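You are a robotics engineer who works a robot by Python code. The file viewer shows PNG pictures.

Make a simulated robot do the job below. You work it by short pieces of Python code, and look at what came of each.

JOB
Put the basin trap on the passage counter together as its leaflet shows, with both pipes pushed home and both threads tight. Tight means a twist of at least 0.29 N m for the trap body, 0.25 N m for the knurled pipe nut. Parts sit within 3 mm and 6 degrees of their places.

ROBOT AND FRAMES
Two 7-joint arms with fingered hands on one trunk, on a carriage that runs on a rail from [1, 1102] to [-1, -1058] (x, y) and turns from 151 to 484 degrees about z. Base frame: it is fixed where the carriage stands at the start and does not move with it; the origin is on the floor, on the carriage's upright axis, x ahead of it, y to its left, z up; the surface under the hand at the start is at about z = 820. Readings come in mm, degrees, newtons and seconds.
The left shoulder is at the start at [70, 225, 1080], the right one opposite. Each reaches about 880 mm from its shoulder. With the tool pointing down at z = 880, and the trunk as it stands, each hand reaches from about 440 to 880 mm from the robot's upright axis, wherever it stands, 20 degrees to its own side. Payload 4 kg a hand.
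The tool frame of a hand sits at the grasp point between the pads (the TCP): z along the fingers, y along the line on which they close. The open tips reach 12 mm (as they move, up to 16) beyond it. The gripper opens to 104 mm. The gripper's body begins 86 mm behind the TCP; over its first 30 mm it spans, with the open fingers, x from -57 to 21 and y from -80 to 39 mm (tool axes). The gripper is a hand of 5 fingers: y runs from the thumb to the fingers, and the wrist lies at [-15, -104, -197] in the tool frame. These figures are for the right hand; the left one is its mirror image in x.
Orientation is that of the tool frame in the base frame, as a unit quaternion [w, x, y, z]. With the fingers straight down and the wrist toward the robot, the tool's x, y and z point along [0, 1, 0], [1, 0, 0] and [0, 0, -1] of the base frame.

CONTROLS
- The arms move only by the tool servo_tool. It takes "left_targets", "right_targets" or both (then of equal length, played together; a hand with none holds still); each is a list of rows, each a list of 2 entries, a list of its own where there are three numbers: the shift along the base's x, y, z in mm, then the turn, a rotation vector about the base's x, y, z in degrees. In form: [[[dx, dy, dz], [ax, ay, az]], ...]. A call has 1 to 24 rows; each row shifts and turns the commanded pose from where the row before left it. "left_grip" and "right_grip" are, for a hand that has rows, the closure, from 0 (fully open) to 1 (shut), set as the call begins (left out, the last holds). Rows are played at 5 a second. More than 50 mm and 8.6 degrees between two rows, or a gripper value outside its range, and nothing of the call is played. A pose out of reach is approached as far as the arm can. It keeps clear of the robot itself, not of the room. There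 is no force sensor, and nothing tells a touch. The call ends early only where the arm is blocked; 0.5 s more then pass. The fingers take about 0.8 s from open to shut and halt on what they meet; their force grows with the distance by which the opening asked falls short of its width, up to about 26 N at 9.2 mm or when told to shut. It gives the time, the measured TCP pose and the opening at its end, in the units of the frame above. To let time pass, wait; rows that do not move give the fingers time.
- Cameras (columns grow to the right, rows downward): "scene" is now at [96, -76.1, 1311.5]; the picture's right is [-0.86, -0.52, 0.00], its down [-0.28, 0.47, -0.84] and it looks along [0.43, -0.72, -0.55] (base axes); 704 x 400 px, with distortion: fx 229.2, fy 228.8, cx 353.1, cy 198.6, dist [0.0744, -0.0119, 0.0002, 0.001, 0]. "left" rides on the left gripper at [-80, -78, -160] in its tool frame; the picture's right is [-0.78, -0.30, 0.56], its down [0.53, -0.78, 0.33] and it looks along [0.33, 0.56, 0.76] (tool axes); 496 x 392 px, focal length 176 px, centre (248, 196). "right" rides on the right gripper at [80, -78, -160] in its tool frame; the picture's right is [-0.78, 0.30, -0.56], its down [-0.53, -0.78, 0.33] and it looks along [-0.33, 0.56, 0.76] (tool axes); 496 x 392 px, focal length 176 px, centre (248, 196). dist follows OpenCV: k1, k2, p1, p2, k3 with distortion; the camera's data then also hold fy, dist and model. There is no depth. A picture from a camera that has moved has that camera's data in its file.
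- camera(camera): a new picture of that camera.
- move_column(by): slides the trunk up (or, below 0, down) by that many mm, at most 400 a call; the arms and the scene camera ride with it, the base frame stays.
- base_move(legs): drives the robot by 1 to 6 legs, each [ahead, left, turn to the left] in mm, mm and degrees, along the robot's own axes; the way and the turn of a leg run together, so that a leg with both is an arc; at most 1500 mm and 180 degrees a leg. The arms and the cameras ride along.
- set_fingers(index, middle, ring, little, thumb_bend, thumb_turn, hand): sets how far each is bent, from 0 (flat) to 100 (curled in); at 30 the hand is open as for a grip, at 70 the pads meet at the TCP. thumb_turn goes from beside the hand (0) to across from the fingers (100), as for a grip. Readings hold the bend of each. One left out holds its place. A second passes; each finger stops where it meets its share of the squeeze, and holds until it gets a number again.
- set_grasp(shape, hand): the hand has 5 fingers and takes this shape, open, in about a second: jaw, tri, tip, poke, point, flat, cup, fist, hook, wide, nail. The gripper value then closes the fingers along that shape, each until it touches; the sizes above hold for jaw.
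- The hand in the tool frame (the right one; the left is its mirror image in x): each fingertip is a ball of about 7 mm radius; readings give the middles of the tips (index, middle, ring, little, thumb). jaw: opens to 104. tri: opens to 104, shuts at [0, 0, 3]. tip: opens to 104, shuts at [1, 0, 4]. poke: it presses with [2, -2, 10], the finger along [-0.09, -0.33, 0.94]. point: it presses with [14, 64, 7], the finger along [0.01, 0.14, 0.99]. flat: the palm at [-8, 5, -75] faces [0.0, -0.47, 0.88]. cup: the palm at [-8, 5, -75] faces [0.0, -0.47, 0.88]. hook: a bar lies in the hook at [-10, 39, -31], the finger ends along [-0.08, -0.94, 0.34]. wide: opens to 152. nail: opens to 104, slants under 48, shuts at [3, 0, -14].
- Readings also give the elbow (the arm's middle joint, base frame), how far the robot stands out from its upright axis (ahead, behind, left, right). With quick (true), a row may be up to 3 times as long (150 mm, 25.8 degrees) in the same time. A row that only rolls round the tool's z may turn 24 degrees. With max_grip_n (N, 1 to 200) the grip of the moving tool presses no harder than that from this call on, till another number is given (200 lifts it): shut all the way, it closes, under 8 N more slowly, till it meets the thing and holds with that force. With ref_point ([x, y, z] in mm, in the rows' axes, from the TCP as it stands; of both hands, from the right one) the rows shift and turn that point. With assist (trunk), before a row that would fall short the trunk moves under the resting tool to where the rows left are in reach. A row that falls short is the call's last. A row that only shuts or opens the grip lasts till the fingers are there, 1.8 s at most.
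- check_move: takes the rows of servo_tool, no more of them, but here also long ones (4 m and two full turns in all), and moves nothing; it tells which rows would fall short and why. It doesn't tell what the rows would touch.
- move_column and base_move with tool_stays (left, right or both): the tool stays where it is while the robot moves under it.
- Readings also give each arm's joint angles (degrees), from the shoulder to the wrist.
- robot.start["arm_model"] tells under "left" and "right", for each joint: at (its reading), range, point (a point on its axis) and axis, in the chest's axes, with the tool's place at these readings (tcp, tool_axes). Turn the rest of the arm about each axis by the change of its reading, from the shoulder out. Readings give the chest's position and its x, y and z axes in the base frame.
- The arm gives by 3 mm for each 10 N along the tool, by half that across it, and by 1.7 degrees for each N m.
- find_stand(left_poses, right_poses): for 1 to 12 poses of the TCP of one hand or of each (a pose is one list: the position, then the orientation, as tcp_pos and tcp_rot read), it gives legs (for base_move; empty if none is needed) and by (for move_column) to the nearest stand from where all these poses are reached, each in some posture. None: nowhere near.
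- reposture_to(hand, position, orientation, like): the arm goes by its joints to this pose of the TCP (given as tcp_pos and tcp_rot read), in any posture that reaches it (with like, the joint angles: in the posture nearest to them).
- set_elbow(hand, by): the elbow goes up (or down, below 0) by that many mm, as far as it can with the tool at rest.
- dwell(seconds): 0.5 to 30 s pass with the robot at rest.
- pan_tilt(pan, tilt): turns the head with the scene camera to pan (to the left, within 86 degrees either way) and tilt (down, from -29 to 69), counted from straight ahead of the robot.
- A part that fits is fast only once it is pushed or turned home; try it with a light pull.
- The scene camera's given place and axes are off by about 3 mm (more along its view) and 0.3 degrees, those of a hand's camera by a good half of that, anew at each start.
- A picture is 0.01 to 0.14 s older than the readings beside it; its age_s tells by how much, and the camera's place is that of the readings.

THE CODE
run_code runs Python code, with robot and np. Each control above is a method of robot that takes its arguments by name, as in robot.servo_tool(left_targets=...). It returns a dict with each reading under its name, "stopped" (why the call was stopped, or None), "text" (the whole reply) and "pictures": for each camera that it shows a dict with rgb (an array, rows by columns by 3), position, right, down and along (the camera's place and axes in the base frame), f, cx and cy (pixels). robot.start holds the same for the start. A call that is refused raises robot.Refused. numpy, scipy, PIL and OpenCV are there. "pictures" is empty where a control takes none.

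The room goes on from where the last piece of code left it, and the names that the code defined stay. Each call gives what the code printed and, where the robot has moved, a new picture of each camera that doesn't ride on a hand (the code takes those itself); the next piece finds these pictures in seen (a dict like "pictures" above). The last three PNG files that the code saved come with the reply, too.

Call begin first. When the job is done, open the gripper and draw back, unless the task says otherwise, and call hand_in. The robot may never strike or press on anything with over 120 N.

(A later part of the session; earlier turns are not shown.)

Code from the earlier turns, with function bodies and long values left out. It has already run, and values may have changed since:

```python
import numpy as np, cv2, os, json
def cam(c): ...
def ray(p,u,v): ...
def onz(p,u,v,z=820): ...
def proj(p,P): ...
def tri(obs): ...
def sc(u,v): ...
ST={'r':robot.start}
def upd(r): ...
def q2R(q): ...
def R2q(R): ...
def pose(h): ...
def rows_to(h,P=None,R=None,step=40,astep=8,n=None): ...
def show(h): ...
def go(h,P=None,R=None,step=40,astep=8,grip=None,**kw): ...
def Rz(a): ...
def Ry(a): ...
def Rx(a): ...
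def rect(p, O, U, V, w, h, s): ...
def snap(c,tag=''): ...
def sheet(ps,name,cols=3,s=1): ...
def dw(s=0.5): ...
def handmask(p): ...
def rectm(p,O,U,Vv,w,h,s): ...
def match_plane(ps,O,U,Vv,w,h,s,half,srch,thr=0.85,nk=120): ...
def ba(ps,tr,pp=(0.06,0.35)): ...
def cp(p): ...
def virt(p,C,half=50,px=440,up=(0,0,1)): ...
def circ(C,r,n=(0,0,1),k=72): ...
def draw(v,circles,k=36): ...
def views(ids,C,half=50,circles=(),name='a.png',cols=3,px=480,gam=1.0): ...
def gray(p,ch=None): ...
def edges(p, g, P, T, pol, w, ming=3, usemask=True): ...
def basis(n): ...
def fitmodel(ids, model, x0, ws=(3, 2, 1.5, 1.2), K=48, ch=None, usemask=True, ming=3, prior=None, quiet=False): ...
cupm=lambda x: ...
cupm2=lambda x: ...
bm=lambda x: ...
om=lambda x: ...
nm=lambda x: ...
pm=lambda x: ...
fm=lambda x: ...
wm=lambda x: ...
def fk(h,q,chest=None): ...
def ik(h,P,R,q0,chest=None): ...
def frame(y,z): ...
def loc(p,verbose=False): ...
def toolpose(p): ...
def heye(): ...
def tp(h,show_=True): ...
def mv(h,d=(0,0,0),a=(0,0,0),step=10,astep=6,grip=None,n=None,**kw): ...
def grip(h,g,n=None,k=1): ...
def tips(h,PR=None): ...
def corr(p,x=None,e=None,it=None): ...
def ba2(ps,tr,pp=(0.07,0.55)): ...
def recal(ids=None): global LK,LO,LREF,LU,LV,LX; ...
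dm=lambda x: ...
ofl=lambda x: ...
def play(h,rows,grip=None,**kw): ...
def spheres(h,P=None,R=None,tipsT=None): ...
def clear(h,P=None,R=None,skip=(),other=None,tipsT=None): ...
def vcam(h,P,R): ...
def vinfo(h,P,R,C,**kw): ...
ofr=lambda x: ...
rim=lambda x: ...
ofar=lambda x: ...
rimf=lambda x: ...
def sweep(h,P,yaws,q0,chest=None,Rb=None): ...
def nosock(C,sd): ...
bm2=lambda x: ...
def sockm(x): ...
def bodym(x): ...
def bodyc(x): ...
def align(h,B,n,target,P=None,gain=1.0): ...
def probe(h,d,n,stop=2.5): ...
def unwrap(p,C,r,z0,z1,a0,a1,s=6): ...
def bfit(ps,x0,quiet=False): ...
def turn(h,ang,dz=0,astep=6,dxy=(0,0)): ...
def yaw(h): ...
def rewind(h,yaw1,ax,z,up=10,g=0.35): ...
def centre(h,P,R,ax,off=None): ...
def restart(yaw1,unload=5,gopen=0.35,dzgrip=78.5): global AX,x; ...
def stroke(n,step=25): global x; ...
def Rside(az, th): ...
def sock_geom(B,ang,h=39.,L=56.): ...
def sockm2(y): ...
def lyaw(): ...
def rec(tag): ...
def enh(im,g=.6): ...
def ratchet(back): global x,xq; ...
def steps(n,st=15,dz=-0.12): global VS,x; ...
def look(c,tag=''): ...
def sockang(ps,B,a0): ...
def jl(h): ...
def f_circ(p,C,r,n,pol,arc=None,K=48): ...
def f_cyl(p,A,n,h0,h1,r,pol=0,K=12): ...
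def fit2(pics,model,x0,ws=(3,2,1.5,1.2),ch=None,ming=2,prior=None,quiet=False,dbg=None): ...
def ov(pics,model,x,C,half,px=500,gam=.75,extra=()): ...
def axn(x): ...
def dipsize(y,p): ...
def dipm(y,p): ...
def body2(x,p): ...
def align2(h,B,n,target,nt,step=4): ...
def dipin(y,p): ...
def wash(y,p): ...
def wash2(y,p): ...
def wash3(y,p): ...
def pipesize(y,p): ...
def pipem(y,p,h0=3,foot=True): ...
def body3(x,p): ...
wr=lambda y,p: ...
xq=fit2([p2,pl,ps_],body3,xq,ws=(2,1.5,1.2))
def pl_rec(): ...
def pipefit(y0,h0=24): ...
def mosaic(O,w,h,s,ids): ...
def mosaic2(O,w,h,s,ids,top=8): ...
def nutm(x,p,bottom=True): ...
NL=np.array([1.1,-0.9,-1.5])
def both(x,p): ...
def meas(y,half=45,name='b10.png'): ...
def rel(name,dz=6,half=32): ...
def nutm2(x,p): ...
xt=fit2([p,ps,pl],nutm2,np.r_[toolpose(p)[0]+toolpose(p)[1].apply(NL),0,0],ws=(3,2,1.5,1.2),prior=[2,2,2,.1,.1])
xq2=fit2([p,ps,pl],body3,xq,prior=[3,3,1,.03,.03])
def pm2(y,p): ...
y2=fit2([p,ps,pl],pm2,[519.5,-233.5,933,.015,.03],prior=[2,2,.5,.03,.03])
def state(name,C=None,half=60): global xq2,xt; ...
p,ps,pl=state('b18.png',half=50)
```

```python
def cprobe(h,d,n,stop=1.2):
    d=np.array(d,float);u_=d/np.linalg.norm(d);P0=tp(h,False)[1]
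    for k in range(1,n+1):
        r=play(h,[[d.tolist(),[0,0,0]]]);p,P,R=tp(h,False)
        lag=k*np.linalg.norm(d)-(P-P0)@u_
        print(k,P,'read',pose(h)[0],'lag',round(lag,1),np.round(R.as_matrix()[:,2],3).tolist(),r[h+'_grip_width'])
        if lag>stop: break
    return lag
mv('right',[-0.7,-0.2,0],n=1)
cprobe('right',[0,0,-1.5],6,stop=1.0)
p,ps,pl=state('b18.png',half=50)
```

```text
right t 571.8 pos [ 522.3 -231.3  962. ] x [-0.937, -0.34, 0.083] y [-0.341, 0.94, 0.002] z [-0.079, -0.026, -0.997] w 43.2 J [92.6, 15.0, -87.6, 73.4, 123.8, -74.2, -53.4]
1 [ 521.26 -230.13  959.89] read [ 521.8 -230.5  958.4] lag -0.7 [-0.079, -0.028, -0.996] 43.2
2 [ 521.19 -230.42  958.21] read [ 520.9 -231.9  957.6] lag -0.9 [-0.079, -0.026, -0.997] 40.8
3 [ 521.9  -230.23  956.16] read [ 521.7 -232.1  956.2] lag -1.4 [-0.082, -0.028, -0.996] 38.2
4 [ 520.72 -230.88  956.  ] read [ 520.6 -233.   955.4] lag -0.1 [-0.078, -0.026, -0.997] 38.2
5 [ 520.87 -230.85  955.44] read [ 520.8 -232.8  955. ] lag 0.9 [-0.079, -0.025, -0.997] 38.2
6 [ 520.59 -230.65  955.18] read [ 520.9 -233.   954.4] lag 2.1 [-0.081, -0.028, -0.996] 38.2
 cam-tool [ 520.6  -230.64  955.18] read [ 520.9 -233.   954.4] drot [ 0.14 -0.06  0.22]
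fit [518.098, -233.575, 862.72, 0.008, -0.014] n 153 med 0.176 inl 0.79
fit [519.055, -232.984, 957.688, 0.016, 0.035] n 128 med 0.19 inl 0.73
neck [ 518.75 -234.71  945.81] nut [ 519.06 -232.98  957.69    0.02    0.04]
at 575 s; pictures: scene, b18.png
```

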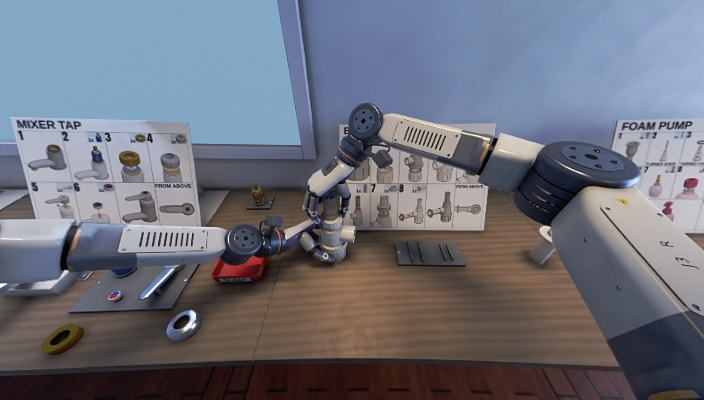

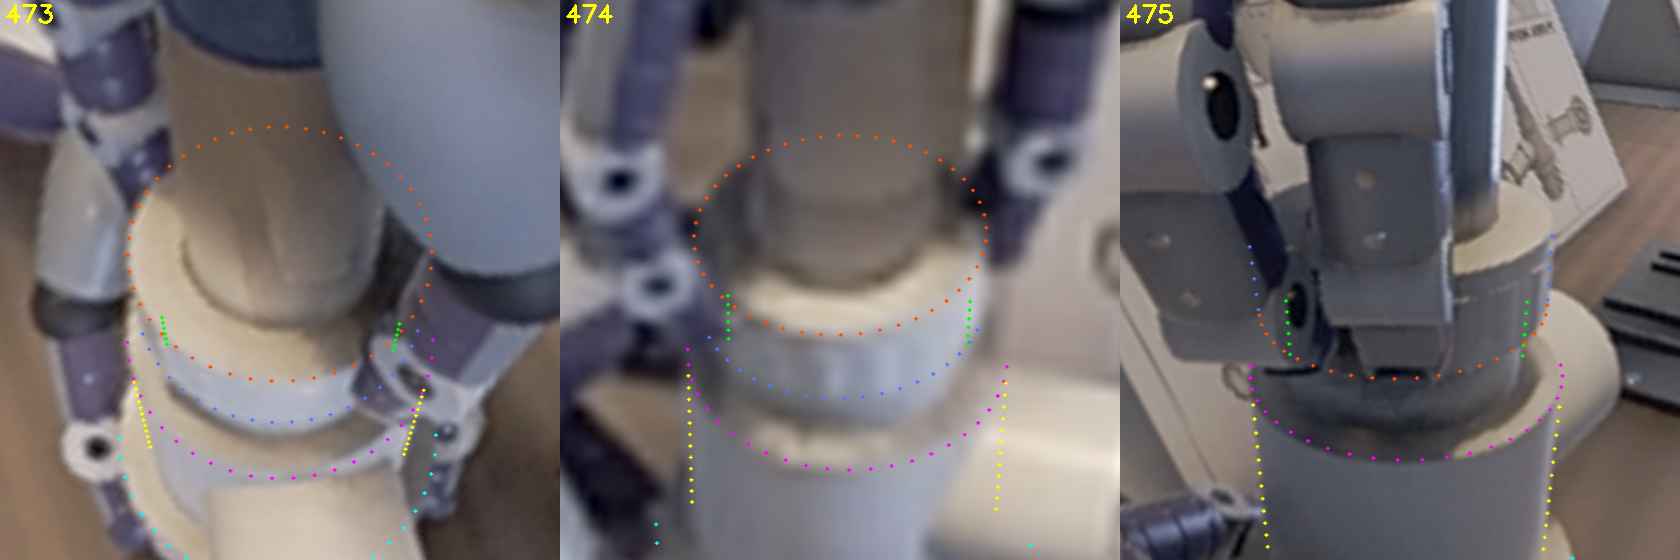

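```python
print(ST['r']['right_fingertips'],ST['r']['right_bend'],ST['r']['left_fingertips'])
sheet([virt(q,[520,-233,985],75,600) for q in (p,ps,pl)],'b19.png')
```

```text
[[7.5, 24.6, 4.2], [-9.0, 24.9, 4.7], [-24.8, -3.9, -66.3], [-37.7, -5.2, -71.5], [-0.6, -28.5, 3.3]] [56.0, 57.0, 100.0, 100.0, 55.0, 100.0] [[-9.5, 37.3, 3.6], [9.0, 35.3, 3.1], [24.7, -4.1, -64.3], [36.9, -6.1, -70.9], [0.6, -36.2, 2.9]]
at 575 s; pictures: b19.png
```

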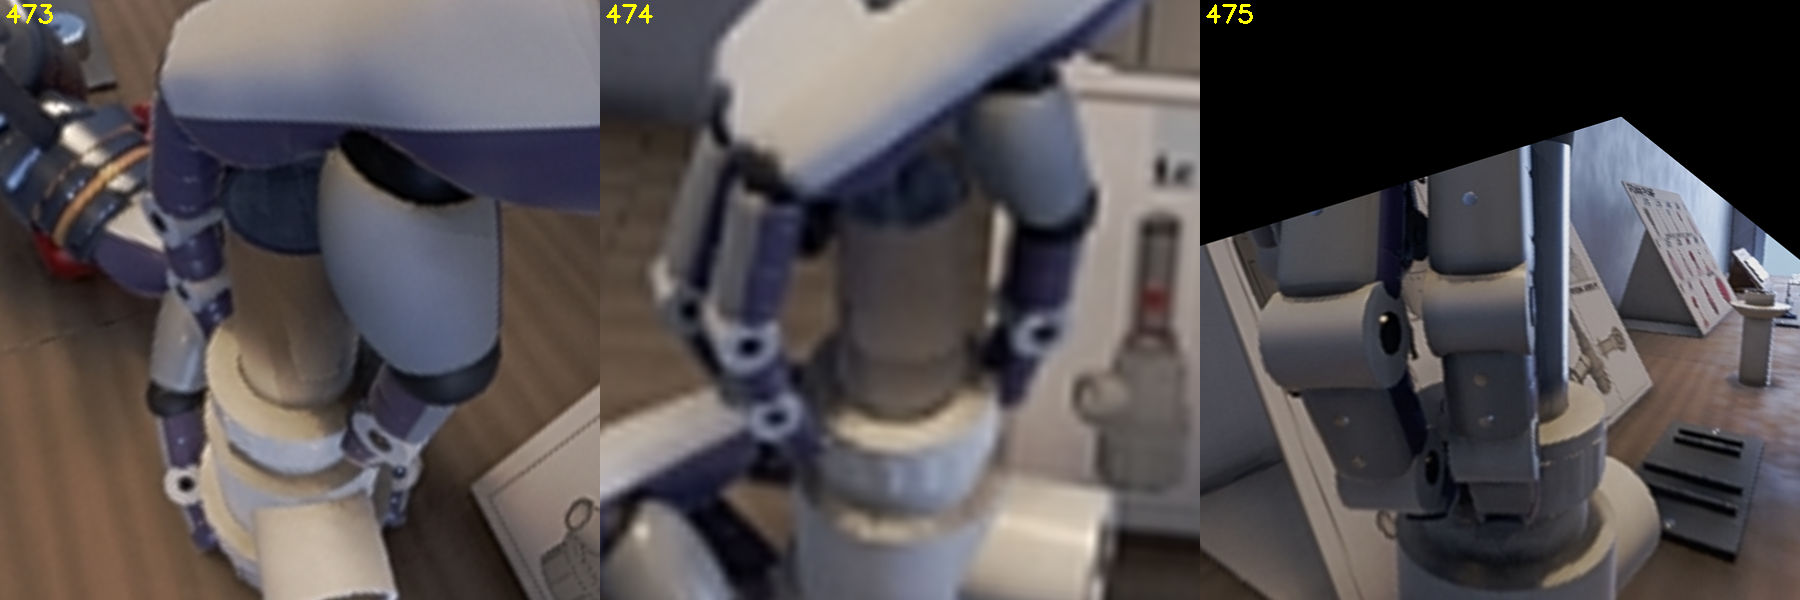

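```python
AX=np.array([519.0,-233.7])
def turnax(h,ang,dz=0,astep=6,ax_=None,dxy=(0,0)):
    ax_=AX if ax_ is None else ax_
    p,P,R=tp(h,False);ref=np.r_[ax_-P[:2],0]
    r=mv(h,[dxy[0],dxy[1],dz],[0,0,ang],ref_point=ref.tolist(),astep=astep)
    p,P2,R2=tp(h,False)
    got=np.degrees((R2*R.inv()).as_rotvec()[2])
    print('   cam',P2,'turned',round(got,2),'of',ang,'yaw',round(yaw(h),1),'lyaw',lyaw(),jl('left'),'tips',ST['r'][h+'_fingertips'][0],ST['r'][h+'_fingertips'][4])
    return r
print(lyaw(),jl('left'))
mv('right',[0,-0.5,1.2],n=1)
turnax('right',-45,dz=-.35)
p,ps,pl=state('b18.png',half=50)
```

```text
-10.31 -10.32
right t 575.6 pos [ 521.2 -233.   954.5] x [-0.938, -0.336, 0.088] y [-0.337, 0.941, -0.003] z [-0.082, -0.032, -0.996] w 38.2 J [93.3, 15.1, -89.4, 73.6, 125.0, -73.2, -53.9]
right t 577.7 pos [ 522.7 -233.4  954.2] x [-0.904, 0.418, 0.09] y [0.42, 0.907, 0.001] z [-0.082, 0.038, -0.996] w 39.0 J [104.1, 24.2, -103.2, 96.0, 104.4, -44.2, 4.8]
   cam [ 523.39 -233.26  955.13] turned -44.53 of -45 yaw 65.2 lyaw -10.45 -10.34 tips [9.0, 25.0, 3.3] [-0.6, -28.5, 3.3]
 cam-tool [ 523.39 -233.25  955.2 ] read [ 522.7 -233.4  954.2] drot [0.1  0.04 0.16]
fit [518.288, -234.593, 863.063, 0.017, -0.003] n 173 med 0.188 inl 0.72
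fit [520.024, -234.025, 957.898, 0.036, 0.017] n 117 med 0.188 inl 0.75
neck [ 519.68 -234.86  946.15] nut [ 520.02 -234.03  957.9     0.04    0.02]
at 578 s; pictures: scene, b18.png
```

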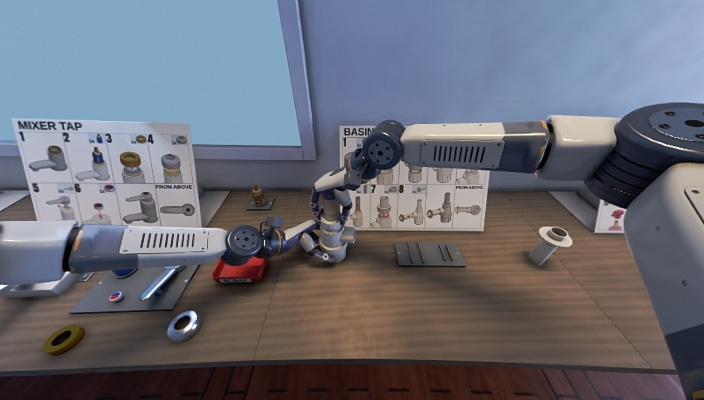

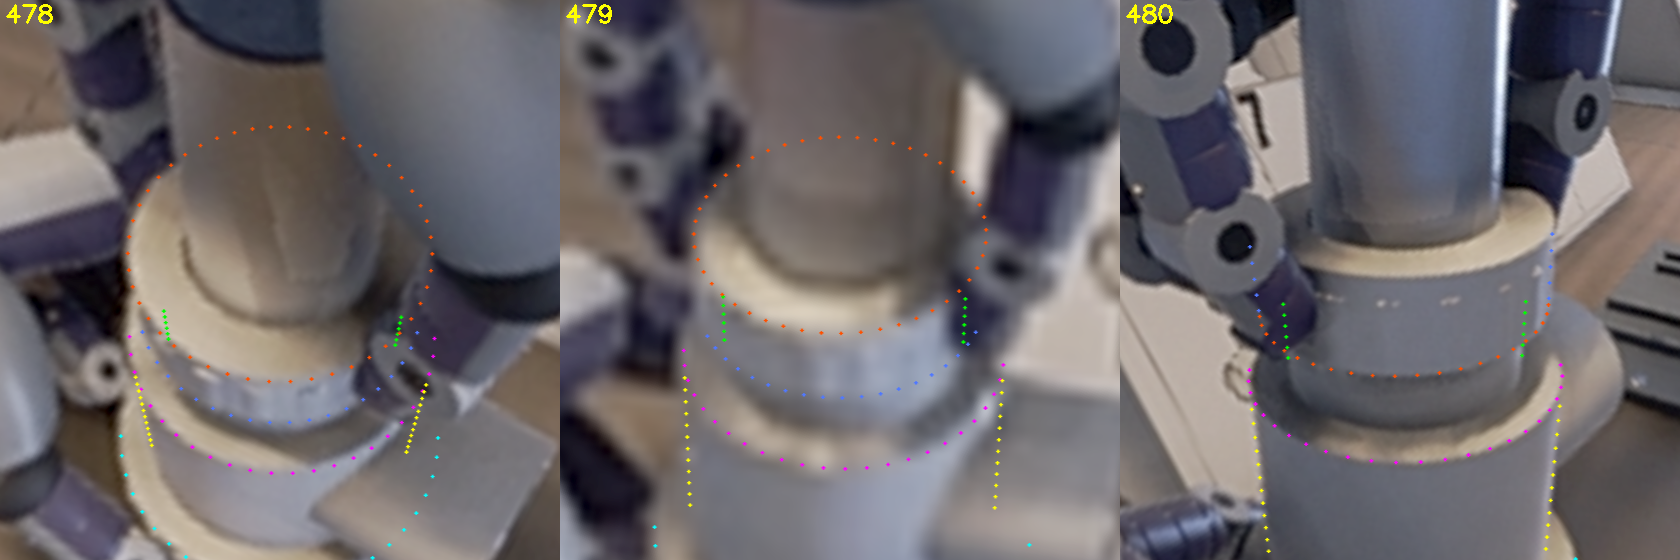

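```python
AX=np.array([519.6,-234.2])
def gap(name=None,half=45):
    global xq2,xt
    p,P_,R_=tp('right',False);ps=look('scene');pl=look('left')
    def m(x,p):
        n=axn(x);C=np.array(x[:3])+n*(83.1+x[5])
        F=[f_circ(p,np.array(x[:3])+n*65.4,29.17,n,-1,(0,1)),f_circ(p,np.array(x[:3])+n*16.7,36.26,n,-1,(0,1)),f_cyl(p,np.array(x[:3]),n,25,60,29.17)]
        F+=[f_circ(p,C,25.7,n,0,(-1,1)),f_circ(p,C-n*15.5,25.7,n,0,(.3,1))]
        return F
    x=fit2([p,ps,pl],m,np.r_[xq2,GAP[0]],ws=(2.5,2,1.5,1.2),prior=[3,3,1,.03,.03,3],quiet=True);xq2=x[:5];GAP[0]=x[5]
    top=x[:3]+axn(x)*(83.1+x[5]);print('body',x[:5].round(3).tolist(),'nut top over neck',round(x[5],2),'at',top)
    if name: sheet(ov([p,ps,pl],m,x,top-[0,0,12],half,px=560),name)
    return top
GAP=[11.8]
gap()
turnax('right',-55,dz=-.5);gap()
turnax('right',-55,dz=-.5);top=gap('b18.png')
```

```text
body [518.164, -234.614, 863.506, 0.017, 0.003] nut top over neck 12.02 at [ 519.8  -234.31  958.61]
right t 580.2 pos [ 522.9 -238.4  954.8] x [-0.174, 0.981, 0.088] y [0.985, 0.175, 0.002] z [-0.013, 0.087, -0.996] w 38.9 J [116.8, 15.1, -113.6, 107.9, 70.6, -58.7, 93.6]
   cam [ 522.21 -236.96  954.58] turned -55.3 of -55 yaw 10.1 lyaw -10.45 -10.47 tips [9.0, 25.0, 3.3] [-0.6, -28.5, 3.3]
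body [518.393, -234.237, 862.938, 0.014, -0.006] nut top over neck 11.64 at [ 519.68 -234.79  957.67]
right t 582.8 pos [ 519.8 -238.6  953.9] x [0.705, 0.704, 0.091] y [0.707, -0.708, 0.001] z [0.065, 0.063, -0.996] w 38.9 J [115.8, -1.4, -112.1, 94.0, 85.8, -90.4, 137.5]
   cam [ 519.26 -238.89  954.22] turned -54.93 of -55 yaw -45.0 lyaw -10.38 -10.35 tips [9.0, 25.0, 3.3] [-0.6, -28.5, 3.3]
body [518.153, -234.653, 863.003, 0.014, -0.008] nut top over neck 11.43 at [ 519.44 -235.42  957.52]
at 583 s; pictures: scene, b18.png
```

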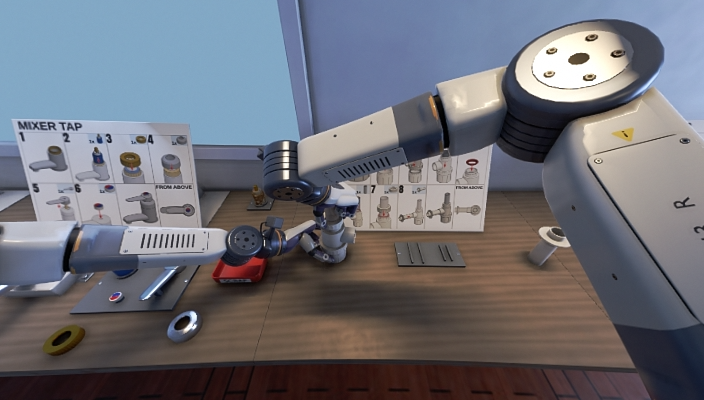

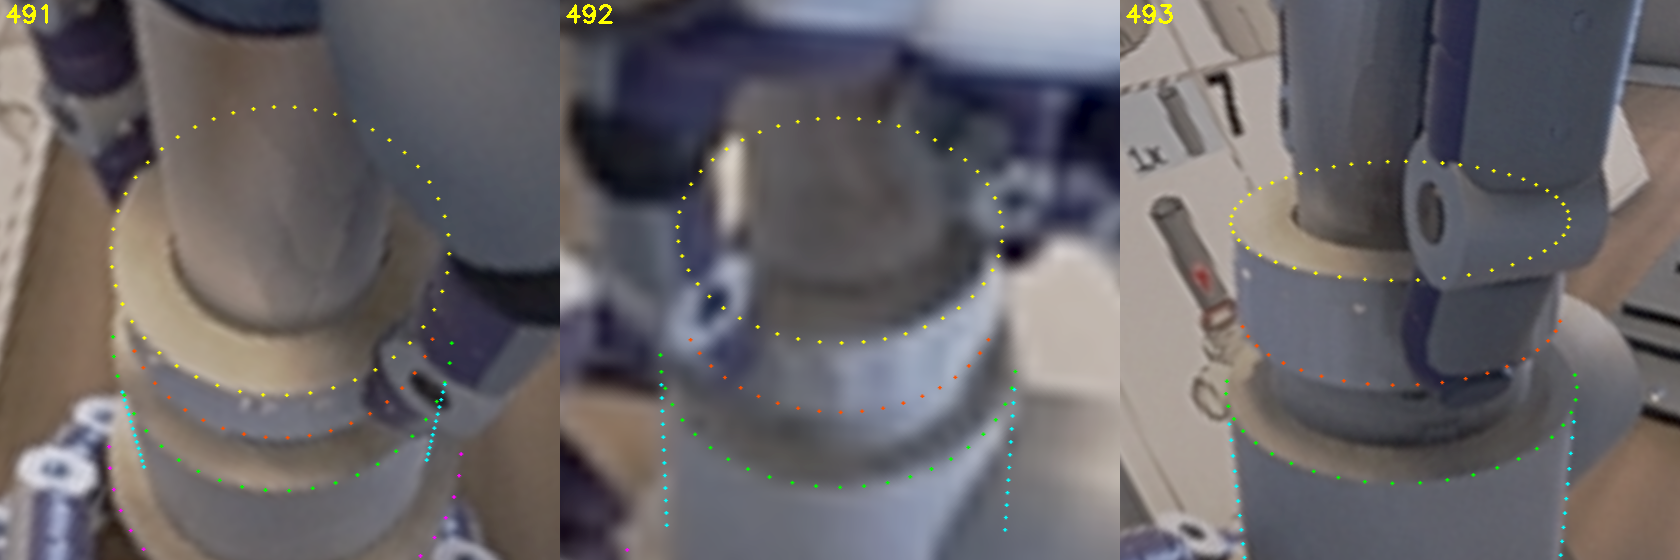

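```python
AX=np.array([519.4,-234.6])
P,R=pose('right')
for a in (0,60,120,150,170,185):
    Ra_=Rz(a)*R;Pa_=np.r_[AX,0]+Rz(a).apply(P-np.r_[AX,0]);print(a-45,clear('right',Pa_,Ra_,skip=('trap','nut')))
def recentre(z,off=np.array([0,-2.0,3.5])):
    p,P,R=tp('right',False);c=P+R.apply(off)
    d=np.r_[AX-c[:2],z-P[2]]
    if np.linalg.norm(d)>0.5: mv('right',d,step=3)
grip('right',0.35,k=1)
mv('right',[0,0,2],n=1)
turnax('right',175,astep=8)
recentre(955.5)
top=gap('b18.png')
```

```text
-45 {'hand': 31, 'leaflet': 92, 'table': 121, 'tray1': 178}
15 {'hand': 46, 'leaflet': 71, 'table': 121, 'tray2': 180}
75 {'hand': 41, 'leaflet': 102, 'table': 121, 'tray2': 159}
105 {'hand': 25, 'leaflet': 112, 'table': 121, 'tray2': 152}
125 {'hand': 20, 'leaflet': 99, 'table': 121, 'tray1': 151}
140 {'hand': 17, 'leaflet': 88, 'table': 121, 'tray1': 154}
right w 68.2 [44.0, 44.0, 95.0, 97.0, 44.0, 99.0] [[9.2, 40.7, 3.8], [-8.2, 41.2, 4.1], [-24.8, -7.1, -56.1], [-36.2, -8.0, -63.1], [0.6, -41.7, 3.0]]
right t 584.6 pos [ 519.3 -239.2  951.7] x [0.702, 0.707, 0.086] y [0.71, -0.704, -0.003] z [0.058, 0.063, -0.996] w 68.2 J [115.8, -1.4, -112.1, 94.1, 85.8, -90.4, 137.6]
right t 589.5 pos [ 520.5 -231.7  953.7] x [-0.759, -0.645, 0.086] y [-0.648, 0.762, -0.002] z [-0.064, -0.058, -0.996] w 68.3 J [91.3, 7.6, -87.0, 61.8, 126.5, -88.4, -73.9]
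   cam [ 519.92 -230.01  954.5 ] turned 175.25 of 175 yaw 130.4 lyaw -10.31 -10.32 tips [9.2, 40.7, 3.8] [0.6, -41.7, 3.0]
right t 590.2 pos [ 519.2 -233.7  954.8] x [-0.763, -0.64, 0.089] y [-0.643, 0.766, -0.004] z [-0.065, -0.06, -0.996] w 68.3 J [91.4, 8.1, -86.9, 62.6, 126.4, -88.3, -73.4]
body [518.688, -234.735, 862.867, 0.008, 0.02] nut top over neck 11.86 at [ 519.4 -232.8  957.8]
at 590 s; pictures: scene, b18.png
```

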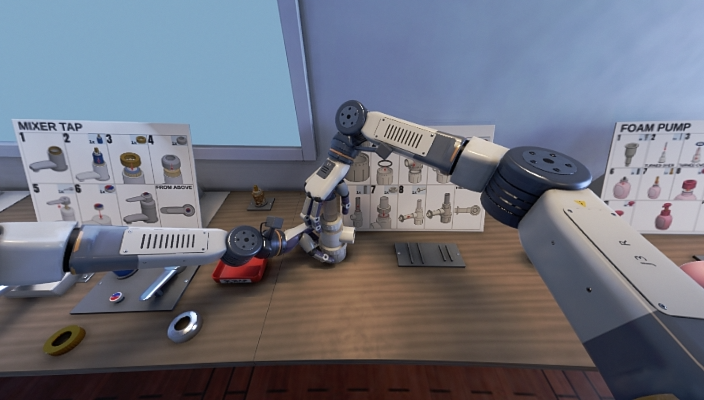

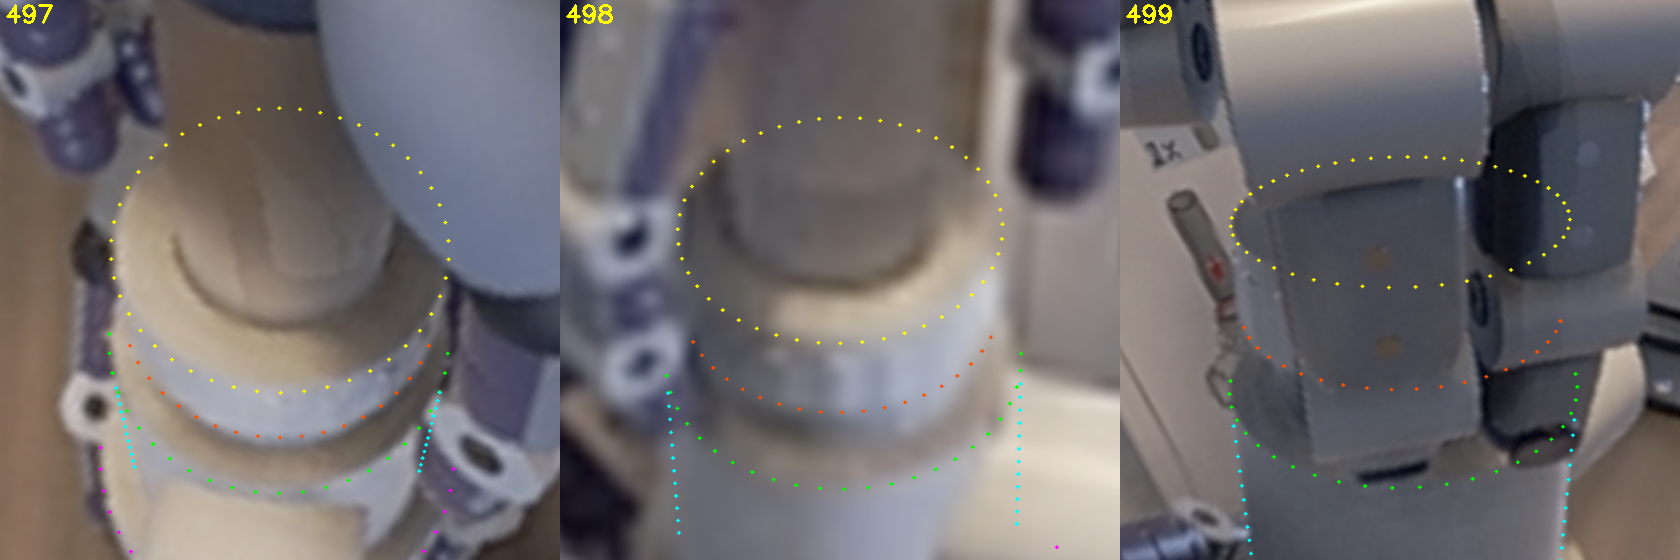

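```python
AX=np.array([519.4,-234.0])
grip('right',1.0,n=12,k=2)
mv('right',[0,0,-0.8],n=1)
turnax('right',-70,dz=-.4);gap()
turnax('right',-50,dz=-.3);gap()
turnax('right',-55,dz=-.3);top=gap('b18.png')
```

```text
right w 42.2 [54.0, 54.0, 100.0, 100.0, 54.0, 100.0] [[8.0, 27.0, 4.0], [-9.0, 28.1, 4.4], [-25.9, -7.4, -62.9], [-35.9, -9.0, -68.5], [0.5, -31.4, 3.1]]
right t 592.7 pos [ 519.  -233.5  954.5] x [-0.763, -0.64, 0.09] y [-0.643, 0.766, -0.001] z [-0.068, -0.059, -0.996] w 42.2 J [91.3, 8.1, -86.9, 62.6, 126.4, -88.2, -73.4]
right t 595.5 pos [ 521.2 -233.3  954.5] x [-0.864, 0.495, 0.086] y [0.498, 0.867, 0.004] z [-0.073, 0.046, -0.996] w 42.3 J [107.3, 23.9, -106.8, 98.6, 100.6, -41.3, 14.4]
   cam [ 521.9  -233.66  954.24] turned -69.88 of -70 yaw 60.2 lyaw -10.53 -10.45 tips [8.8, 27.5, 3.6] [1.3, -30.4, 3.2]
body [518.732, -234.166, 863.359, 0.027, -0.01] nut top over neck 10.92 at [ 521.24 -235.1   957.34]
right t 597.7 pos [ 521.4 -237.3  954. ] x [-0.177, 0.98, 0.093] y [0.984, 0.178, -0.004] z [-0.021, 0.09, -0.996] w 42.0 J [117.7, 14.8, -114.8, 108.0, 71.2, -57.2, 94.0]
   cam [ 521.94 -236.38  954.34] turned -49.92 of -50 yaw 10.2 lyaw -10.53 -10.44 tips [8.8, 27.5, 3.6] [-0.6, -31.4, 3.4]
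body [518.407, -234.919, 863.377, 0.019, -0.028] nut top over neck 10.6 at [ 520.18 -237.54  957.03]
right t 600.1 pos [ 518.7 -237.4  955.2] x [0.704, 0.705, 0.088] y [0.708, -0.706, -0.003] z [0.06, 0.064, -0.996] w 41.9 J [115.8, -1.5, -111.9, 94.0, 85.9, -90.5, 137.7]
   cam [ 517.97 -237.42  953.98] turned -55.07 of -55 yaw -44.9 lyaw -10.53 -10.39 tips [8.8, 27.5, 3.6] [-0.6, -31.4, 3.4]
body [517.485, -234.628, 863.527, -0.012, -0.023] nut top over neck 10.3 at [ 516.32 -236.8   956.9 ]
at 600 s; pictures: scene, b18.png
```

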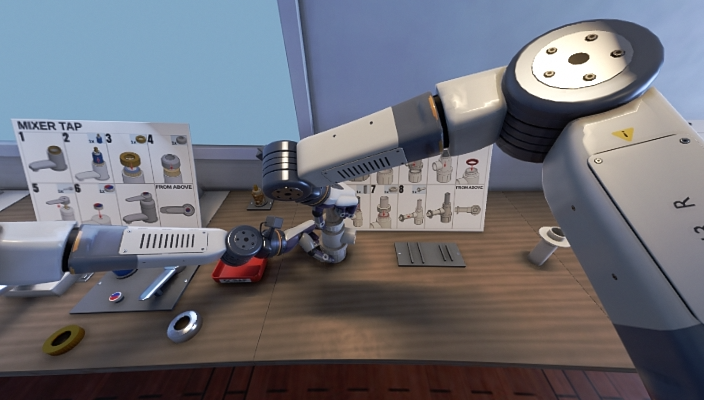

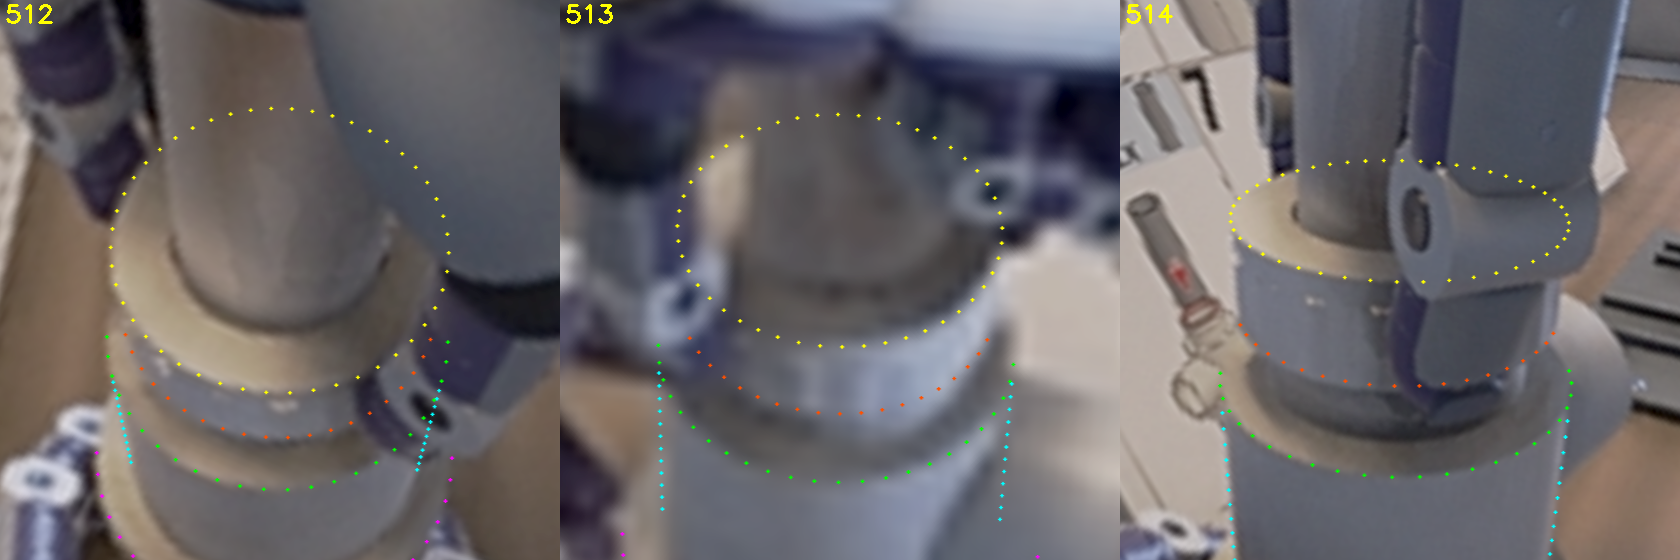

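```python
AX=np.array([519.3,-234.3]);NO=np.array([-0.3,-1.8,3.5])
def turnc(ang,dz=0,astep=6,gain=1.):
    p,P,R=tp('right',False);c=P+R.apply(NO);e=(AX-c[:2])*gain
    y0=yaw('right')
    r=play('right',[[[e[0]/n_,e[1]/n_,dz/n_],[0,0,ang/n_]] for n_ in [max(1,int(np.ceil(abs(ang)/astep)))] for _ in range(n_)],ref_point=np.r_[c[:2]-P[:2],0].tolist())
    p,P2,R2=tp('right',False)
    got=np.degrees((R2*R.inv()).as_rotvec()[2])
    print('   axis',(P2+R2.apply(NO))[:2],'z',round(P2[2],1),'turned',round(got,2),round((yaw('right')-y0+180)%360-180,2),'of',ang,'yaw',round(yaw('right'),1),'lyaw',lyaw(),jl('left'),'w',r['right_grip_width'],'tips',r['right_fingertips'][0],r['right_fingertips'][4])
    return got
def back(y1=130,z=None):
    grip('right',0.35,k=1)
    tot=y1-yaw('right');n=max(1,int(np.ceil(tot/60)))
    for i in range(n): turnc(tot/n,astep=8)
    if z is not None: recentre(z,NO)
turnc(0)
gap()
back(130,954.5)
grip('right',1.0,n=12,k=2)
for a in (-35,-35,-50,-55):
    turnc(a,dz=a/360*2.2)
    if yaw('right')<70: gap()
top=gap('b18.png')
```

```text
axis [ 518.99 -234.41] z 953.6 turned -0.07 -0.0 of 0 yaw -44.9 lyaw -10.42 -10.43 w 41.9 tips [8.8, 27.5, 3.6] [-0.6, -31.4, 3.4]
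body [518.455, -234.087, 863.223, 0.001, -0.01] nut top over neck 10.18 at [ 518.54 -235.06  956.5 ]
right w 68.9 [43.0, 44.0, 96.0, 97.0, 44.0, 99.0] [[9.1, 40.3, 4.0], [-9.1, 40.9, 5.0], [-24.4, -7.2, -56.9], [-35.9, -7.3, -63.4], [0.0, -41.8, 2.3]]
   axis [ 518.79 -234.08] z 954.3 turned 58.37 58.36 of 58.34455776360332 yaw 13.3 lyaw -10.34 -10.29 w 68.9 tips [9.1, 40.3, 4.0] [0.0, -41.8, 2.3]
   axis [ 519.42 -233.63] z 954.6 turned 58.35 58.35 of 58.34455776360332 yaw 71.7 lyaw -10.34 -10.34 w 68.9 tips [9.1, 40.3, 4.0] [0.0, -41.8, 2.3]
   axis [ 519.55 -234.39] z 953.7 turned 58.27 58.36 of 58.34455776360332 yaw 130.0 lyaw -10.34 -10.28 w 68.9 tips [9.1, 40.3, 4.0] [0.0, -41.8, 2.3]
right t 609.0 pos [ 518.2 -234.4  954.8] x [-0.764, -0.639, 0.086] y [-0.642, 0.767, -0.003] z [-0.064, -0.057, -0.996] w 68.9 J [92.0, 8.5, -87.5, 63.1, 127.3, -87.8, -73.3]
right w 43.9 [54.0, 53.0, 97.0, 99.0, 53.0, 100.0] [[8.6, 27.0, 3.9], [-9.0, 28.4, 3.7], [-25.0, -6.3, -58.6], [-36.0, -8.1, -65.0], [0.0, -31.3, 3.4]]
   axis [ 518.96 -234.27] z 954.4 turned -34.64 -34.75 of -35 yaw 95.2 lyaw -10.46 -10.42 w 42.3 tips [8.6, 27.0, 3.9] [0.0, -31.3, 3.4]
   axis [ 519.58 -233.81] z 953.9 turned -35.3 -35.33 of -35 yaw 59.8 lyaw -10.46 -10.44 w 41.9 tips [8.6, 27.0, 3.9] [0.0, -31.3, 3.4]
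body [518.88, -233.652, 864.509, 0.018, -0.005] nut top over neck 8.98 at [ 520.51 -234.09  956.57]
   axis [ 520.17 -235.06] z 954.1 turned -49.88 -49.68 of -50 yaw 10.2 lyaw -10.5 -10.42 w 41.9 tips [8.6, 27.0, 3.9] [0.0, -31.3, 3.4]
body [518.768, -234.084, 863.855, 0.018, -0.022] nut top over neck 9.3 at [ 520.44 -236.07  956.22]
   axis [ 518.55 -234.48] z 954.4 turned -55.17 -55.3 of -55 yaw -45.1 lyaw -10.63 -10.42 w 41.9 tips [8.6, 27.0, 3.9] [0.2, -31.0, 4.2]
body [518.306, -233.841, 863.994, -0.003, -0.013] nut top over neck 9.08 at [ 518.06 -235.01  956.17]
body [518.313, -233.87, 864.07, -0.003, -0.012] nut top over neck 9.06 at [ 518.04 -235.    956.22]
at 619 s; pictures: scene, b18.png
```

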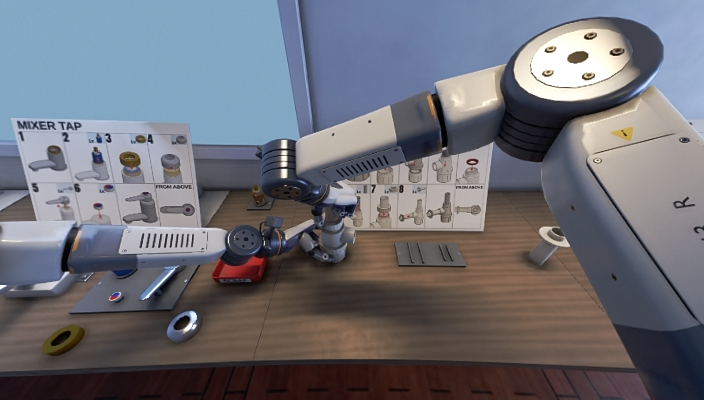

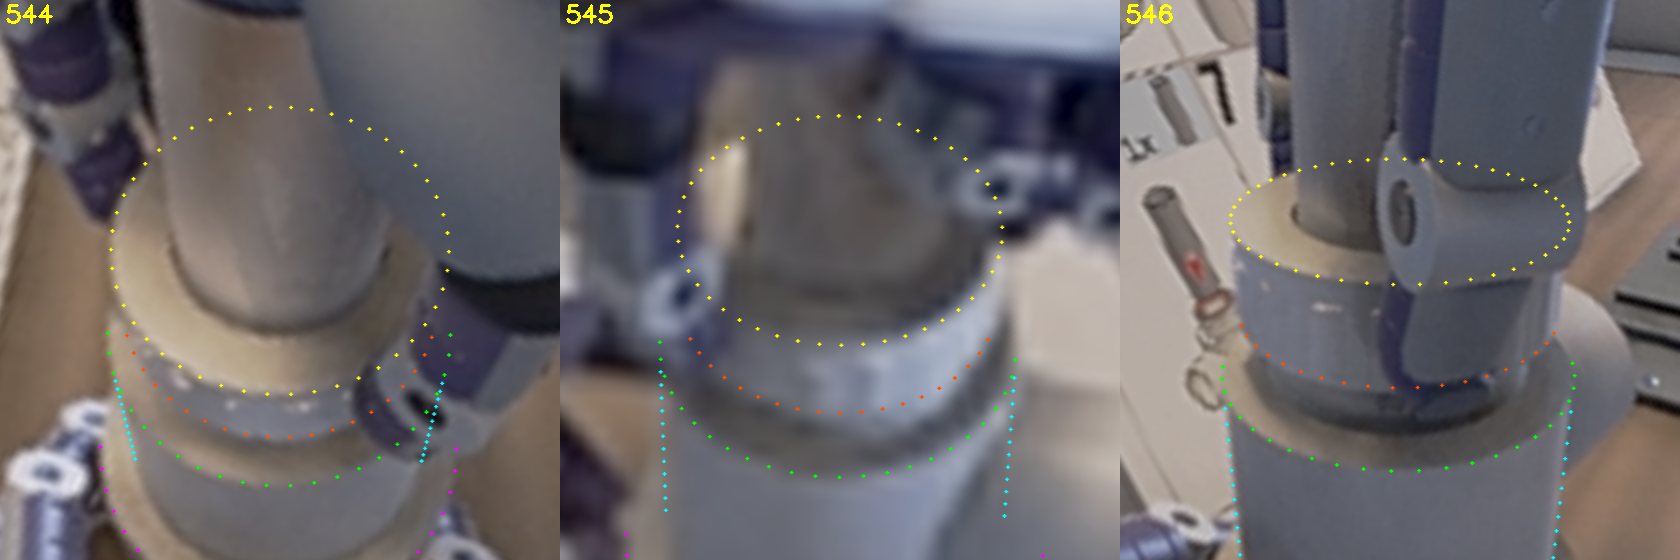

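```python
def stroke(z,steps=(-35,-35,-35,-35,-35),lim=0.45):
    back(130,z);l0=jl('left');l1=lyaw()
    grip('right',1.0,n=12,k=2)
    mv('right',[0,0,-0.6],n=1)
    for a in steps:
        turnc(a,dz=a/360*2.6)
        if yaw('right')<70: gap()
        if (abs(jl('left')-l0)+abs(lyaw()-l1))/2>lim: print('TORQUE');return True
    return False
t_=stroke(953.3)
if not t_: t_=stroke(952.2)
top=gap('b18.png')
```

```text
right w 70.2 [44.0, 44.0, 95.0, 96.0, 43.0, 99.0] [[8.6, 41.0, 4.0], [-8.3, 41.2, 4.4], [-24.9, -7.5, -55.6], [-35.0, -8.8, -62.1], [1.1, -41.5, 3.4]]
   axis [ 520.11 -234.73] z 954.9 turned 58.58 58.59 of 58.39119905451461 yaw 13.4 lyaw -10.53 -10.34 w 70.2 tips [7.6, 41.0, 4.0] [1.1, -41.5, 3.4]
   axis [ 519.2  -233.28] z 955.7 turned 58.63 58.62 of 58.39119905451461 yaw 72.0 lyaw -10.53 -10.28 w 70.2 tips [7.6, 41.0, 4.0] [1.1, -41.5, 3.4]
   axis [ 518.34 -234.01] z 954.5 turned 58.14 58.24 of 58.39119905451461 yaw 130.3 lyaw -10.56 -10.36 w 70.2 tips [7.6, 41.0, 4.0] [1.1, -41.5, 3.4]
right t 628.1 pos [ 517.8 -233.5  953.5] x [-0.762, -0.642, 0.085] y [-0.645, 0.765, -0.001] z [-0.065, -0.056, -0.996] w 70.2 J [91.2, 8.5, -87.0, 63.2, 126.5, -87.8, -73.4]
right w 44.1 [55.0, 53.0, 97.0, 98.0, 53.0, 100.0] [[8.7, 27.2, 3.6], [-8.1, 28.2, 4.7], [-24.9, -7.3, -57.4], [-35.9, -8.2, -63.7], [0.0, -30.8, 2.3]]
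right t 630.4 pos [ 517.8 -233.5  953. ] x [-0.763, -0.641, 0.085] y [-0.643, 0.766, -0.001] z [-0.065, -0.056, -0.996] w 43.0 J [91.2, 8.5, -87.0, 63.3, 126.4, -87.7, -73.3]
   axis [ 518.63 -234.52] z 953.0 turned -34.94 -34.85 of -35 yaw 95.2 lyaw -10.42 -10.4 w 42.9 tips [9.6, 26.3, 4.2] [0.0, -30.8, 2.3]
   axis [ 519.43 -234.44] z 953.7 turned -34.88 -34.99 of -35 yaw 60.2 lyaw -10.49 -10.41 w 42.9 tips [9.6, 26.3, 4.2] [-0.1, -32.2, 3.1]
body [518.074, -234.141, 866.087, 0.023, -0.012] nut top over neck 7.53 at [ 520.2  -235.25  956.68]
   axis [ 519.93 -234.28] z 953.5 turned -35.15 -35.16 of -35 yaw 25.0 lyaw -10.42 -10.51 w 42.9 tips [9.6, 26.3, 4.2] [-0.1, -32.2, 3.1]
body [518.482, -233.878, 863.842, 0.024, -0.02] nut top over neck 8.14 at [ 520.7  -235.74  955.04]
   axis [ 519.17 -235.27] z 953.0 turned -34.73 -34.6 of -35 yaw -9.6 lyaw -10.42 -10.43 w 42.8 tips [9.6, 26.3, 4.2] [-0.1, -32.2, 3.1]
body [518.386, -234.279, 864.044, 0.003, -0.026] nut top over neck 7.87 at [ 518.62 -236.61  954.98]
   axis [ 519.07 -233.73] z 953.1 turned -35.11 -35.09 of -35 yaw -44.7 lyaw -10.6 -10.42 w 42.8 tips [9.6, 26.3, 4.2] [-0.1, -32.2, 3.1]
body [517.986, -233.835, 863.697, -0.004, -0.009] nut top over neck 7.93 at [ 517.64 -234.62  954.72]
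right w 68.6 [44.0, 44.0, 96.0, 96.0, 43.0, 99.0] [[8.7, 41.2, 3.9], [-8.5, 41.1, 3.2], [-25.6, -7.4, -55.6], [-35.6, -8.2, -61.9], [-0.6, -42.2, 3.0]]
   axis [ 519.62 -234.99] z 953.8 turned 58.21 58.25 of 58.22294447075808 yaw 13.6 lyaw -10.53 -10.29 w 68.6 tips [8.7, 41.2, 3.9] [-0.6, -42.2, 3.0]
   axis [ 519.49 -232.89] z 953.5 turned 58.2 58.1 of 58.22294447075808 yaw 71.7 lyaw -10.53 -10.28 w 68.6 tips [8.7, 41.2, 3.9] [-0.6, -42.2, 3.0]
   axis [ 519.17 -234.98] z 953.8 turned 58.56 58.6 of 58.22294447075808 yaw 130.3 lyaw -10.46 -10.37 w 68.6 tips [8.7, 41.2, 3.9] [-0.6, -42.2, 3.0]
right t 647.3 pos [ 518.7 -234.   950.7] x [-0.764, -0.64, 0.081] y [-0.642, 0.767, -0.0] z [-0.062, -0.052, -0.997] w 68.6 J [91.9, 8.5, -87.1, 63.2, 127.0, -87.9, -73.4]
right w 43.0 [55.0, 54.0, 98.0, 99.0, 53.0, 100.0] [[9.5, 25.6, 4.0], [-8.7, 27.8, 2.7], [-25.2, -6.4, -60.5], [-35.6, -7.0, -66.0], [0.7, -30.2, 3.1]]
right t 649.5 pos [ 518.5 -234.   950.7] x [-0.764, -0.64, 0.081] y [-0.642, 0.767, -0.0] z [-0.062, -0.052, -0.997] w 42.0 J [91.8, 8.5, -87.1, 63.3, 127.0, -87.8, -73.4]
   axis [ 520.18 -233.96] z 950.8 turned -35.04 -35.09 of -35 yaw 94.8 lyaw -10.39 -10.23 w 42.0 tips [9.5, 25.6, 4.0] [0.7, -30.2, 3.1]
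   axis [ 519.65 -235.42] z 950.4 turned -34.94 -34.67 of -35 yaw 60.2 lyaw -10.39 -10.39 w 42.0 tips [9.5, 25.6, 4.0] [0.5, -31.7, 3.6]
body [518.956, -234.192, 863.416, 0.034, -0.028] nut top over neck 7.32 at [ 522.04 -236.73  953.75]
   axis [ 518.97 -233.68] z 950.3 turned -34.9 -34.91 of -35 yaw 25.3 lyaw -10.46 -10.41 w 41.9 tips [9.5, 25.6, 4.0] [0.5, -31.7, 3.6]
body [518.801, -233.7, 863.877, 0.016, -0.031] nut top over neck 6.78 at [ 520.24 -236.51  953.71]
   axis [ 519.41 -235.24] z 950.3 turned -35.25 -34.98 of -35 yaw -9.7 lyaw -10.64 -10.41 w 41.7 tips [9.5, 25.6, 4.0] [0.5, -31.7, 3.6]
body [518.498, -234.401, 864.155, 0.002, -0.043] nut top over neck 6.72 at [ 518.67 -238.22  953.89]
   axis [ 519.84 -233.67] z 950.2 turned -34.79 -34.93 of -35 yaw -44.7 lyaw -10.6 -10.3 w 41.7 tips [9.5, 25.6, 4.0] [-0.5, -31.4, 2.7]
body [518.329, -233.742, 863.462, -0.01, -0.026] nut top over neck 6.59 at [ 517.44 -236.08  953.12]
body [518.329, -233.734, 863.407, -0.01, -0.026] nut top over neck 6.63 at [ 517.46 -236.1   953.1 ]
at 659 s; pictures: scene, b18.png
```

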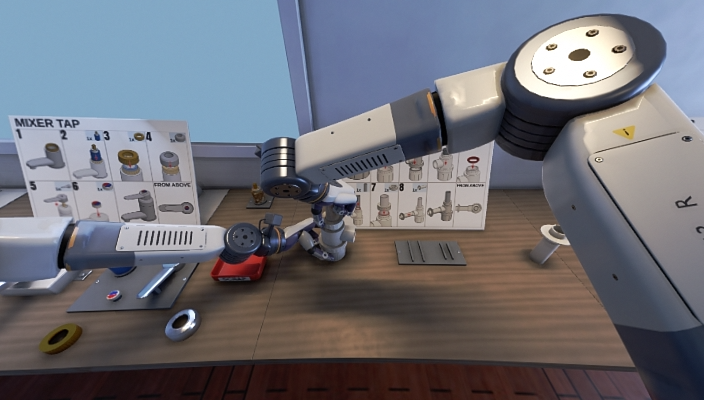

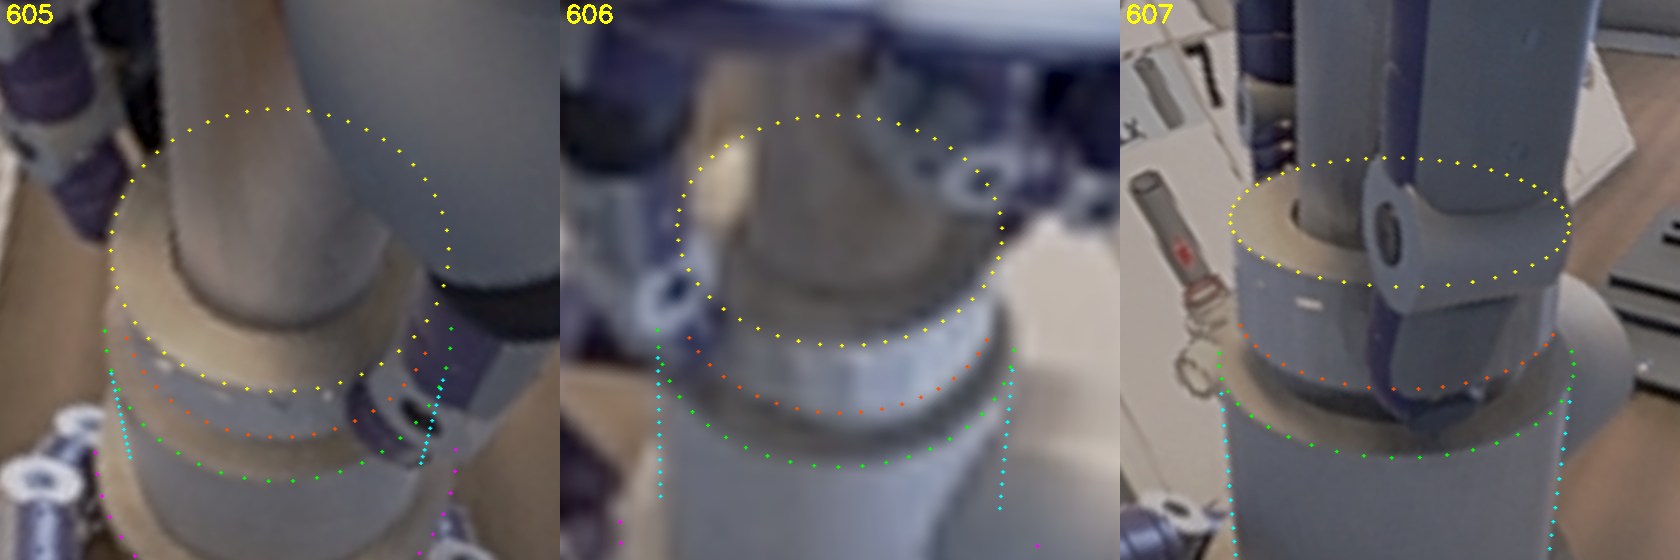

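```python
NO0=np.array([-0.3,-1.8,3.5])
def updNO(top,w=1.):
    global NO
    p,P,R=tp('right',False);c=top-axn(xq2)*(top[2]-(P[2]-3.5))
    l=R.inv().apply(c-P);NO=NO+(np.array([l[0],l[1],3.5])-NO)*w;print('      NO',NO)
def stroke(z,steps=(-25,)*7,lim=0.45,n=12,pitch=0):
    global NO
    updNO(gap());turnc(0)
    NO=NO0.copy()
    back(130,z);l0=jl('left');l1=lyaw()
    gap()
    grip('right',1.0,n=n,k=2)
    updNO(gap(),.7)
    for a in steps:
        turnc(a,dz=a/360*pitch)
        updNO(gap(),.6)
        if (abs(jl('left')-l0)+abs(lyaw()-l1))/2>lim: print('TORQUE');return True
    return False
t_=stroke(951.0,pitch=1.5)
top=gap('b18.png')
```

```text
body [518.353, -233.752, 863.432, -0.01, -0.026] nut top over neck 6.63 at [ 517.47 -236.08  953.13]
      NO [-3.5  -1.86  3.5 ]
   axis [ 518.94 -234.8 ] z 950.5 turned 0.04 0.0 of 0 yaw -44.7 lyaw -10.6 -10.28 w 41.6 tips [9.5, 25.6, 4.0] [-0.5, -31.4, 2.7]
right w 69.2 [44.0, 44.0, 95.0, 96.0, 43.0, 99.0] [[8.7, 40.1, 4.0], [-7.3, 40.6, 3.6], [-25.4, -6.4, -55.1], [-35.9, -8.2, -62.2], [0.3, -41.4, 2.9]]
   axis [ 519.22 -234.36] z 951.2 turned 58.44 58.37 of 58.29309394645801 yaw 13.5 lyaw -10.49 -10.34 w 69.2 tips [8.7, 40.1, 4.0] [0.3, -41.4, 2.9]
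   axis [ 518.85 -233.6 ] z 950.4 turned 58.22 58.2 of 58.29309394645801 yaw 71.7 lyaw -10.49 -10.35 w 69.2 tips [8.7, 40.1, 4.0] [0.3, -41.4, 2.9]
   axis [ 519.36 -233.75] z 950.9 turned 58.4 58.59 of 58.29309394645801 yaw 130.3 lyaw -10.49 -10.33 w 69.2 tips [8.7, 40.1, 4.0] [0.3, -41.4, 2.9]
right t 668.3 pos [ 519.5 -234.5  950.3] x [-0.763, -0.641, 0.086] y [-0.643, 0.766, -0.003] z [-0.064, -0.057, -0.996] w 69.2 J [92.4, 8.5, -87.5, 63.0, 127.6, -88.1, -73.3]
body [518.828, -233.009, 863.285, -0.003, 0.005] nut top over neck 9.19 at [ 518.55 -232.52  955.57]
right w 43.6 [55.0, 54.0, 98.0, 99.0, 53.0, 100.0] [[9.5, 26.1, 3.9], [-9.3, 27.7, 4.2], [-24.5, -6.3, -59.3], [-35.5, -8.3, -64.7], [0.0, -31.0, 3.3]]
body [518.882, -232.351, 867.136, -0.013, -0.002] nut top over neck 5.78 at [ 517.74 -232.53  956.01]
      NO [-0.32 -0.13  3.5 ]
   axis [ 519.19 -233.68] z 950.9 turned -24.7 -24.74 of -25 yaw 105.3 lyaw -10.42 -10.31 w 42.0 tips [9.5, 26.1, 3.9] [-1.3, -31.9, 3.1]
body [520.824, -233.684, 865.851, -0.033, -0.008] nut top over neck 7.13 at [ 517.84 -234.38  956.03]
      NO [ 0.4  -0.32  3.5 ]
   axis [ 519.25 -233.94] z 951.0 turned -24.73 -24.71 of -25 yaw 80.6 lyaw -10.72 -10.71 w 41.8 tips [9.5, 25.2, 4.3] [-1.8, -31.0, 3.4]
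body [519.017, -234.699, 863.151, 0.044, -0.011] nut top over neck 6.52 at [ 522.95 -235.69  952.68]
      NO [-1.82 -1.    3.5 ]
   axis [ 519.18 -234.54] z 950.2 turned -24.72 -24.69 of -25 yaw 55.9 lyaw -11.01 -10.97 w 41.7 tips [9.9, 26.3, 4.5] [-3.6, -31.0, 2.9]
body [519.065, -233.45, 862.851, 0.006, -0.021] nut top over neck 6.23 at [ 519.57 -235.28  952.16]
      NO [-2.2 -1.2  3.5]
TORQUE
body [519.06, -233.466, 862.819, 0.006, -0.02] nut top over neck 6.28 at [ 519.57 -235.28  952.18]
at 674 s; pictures: scene, b18.png
```

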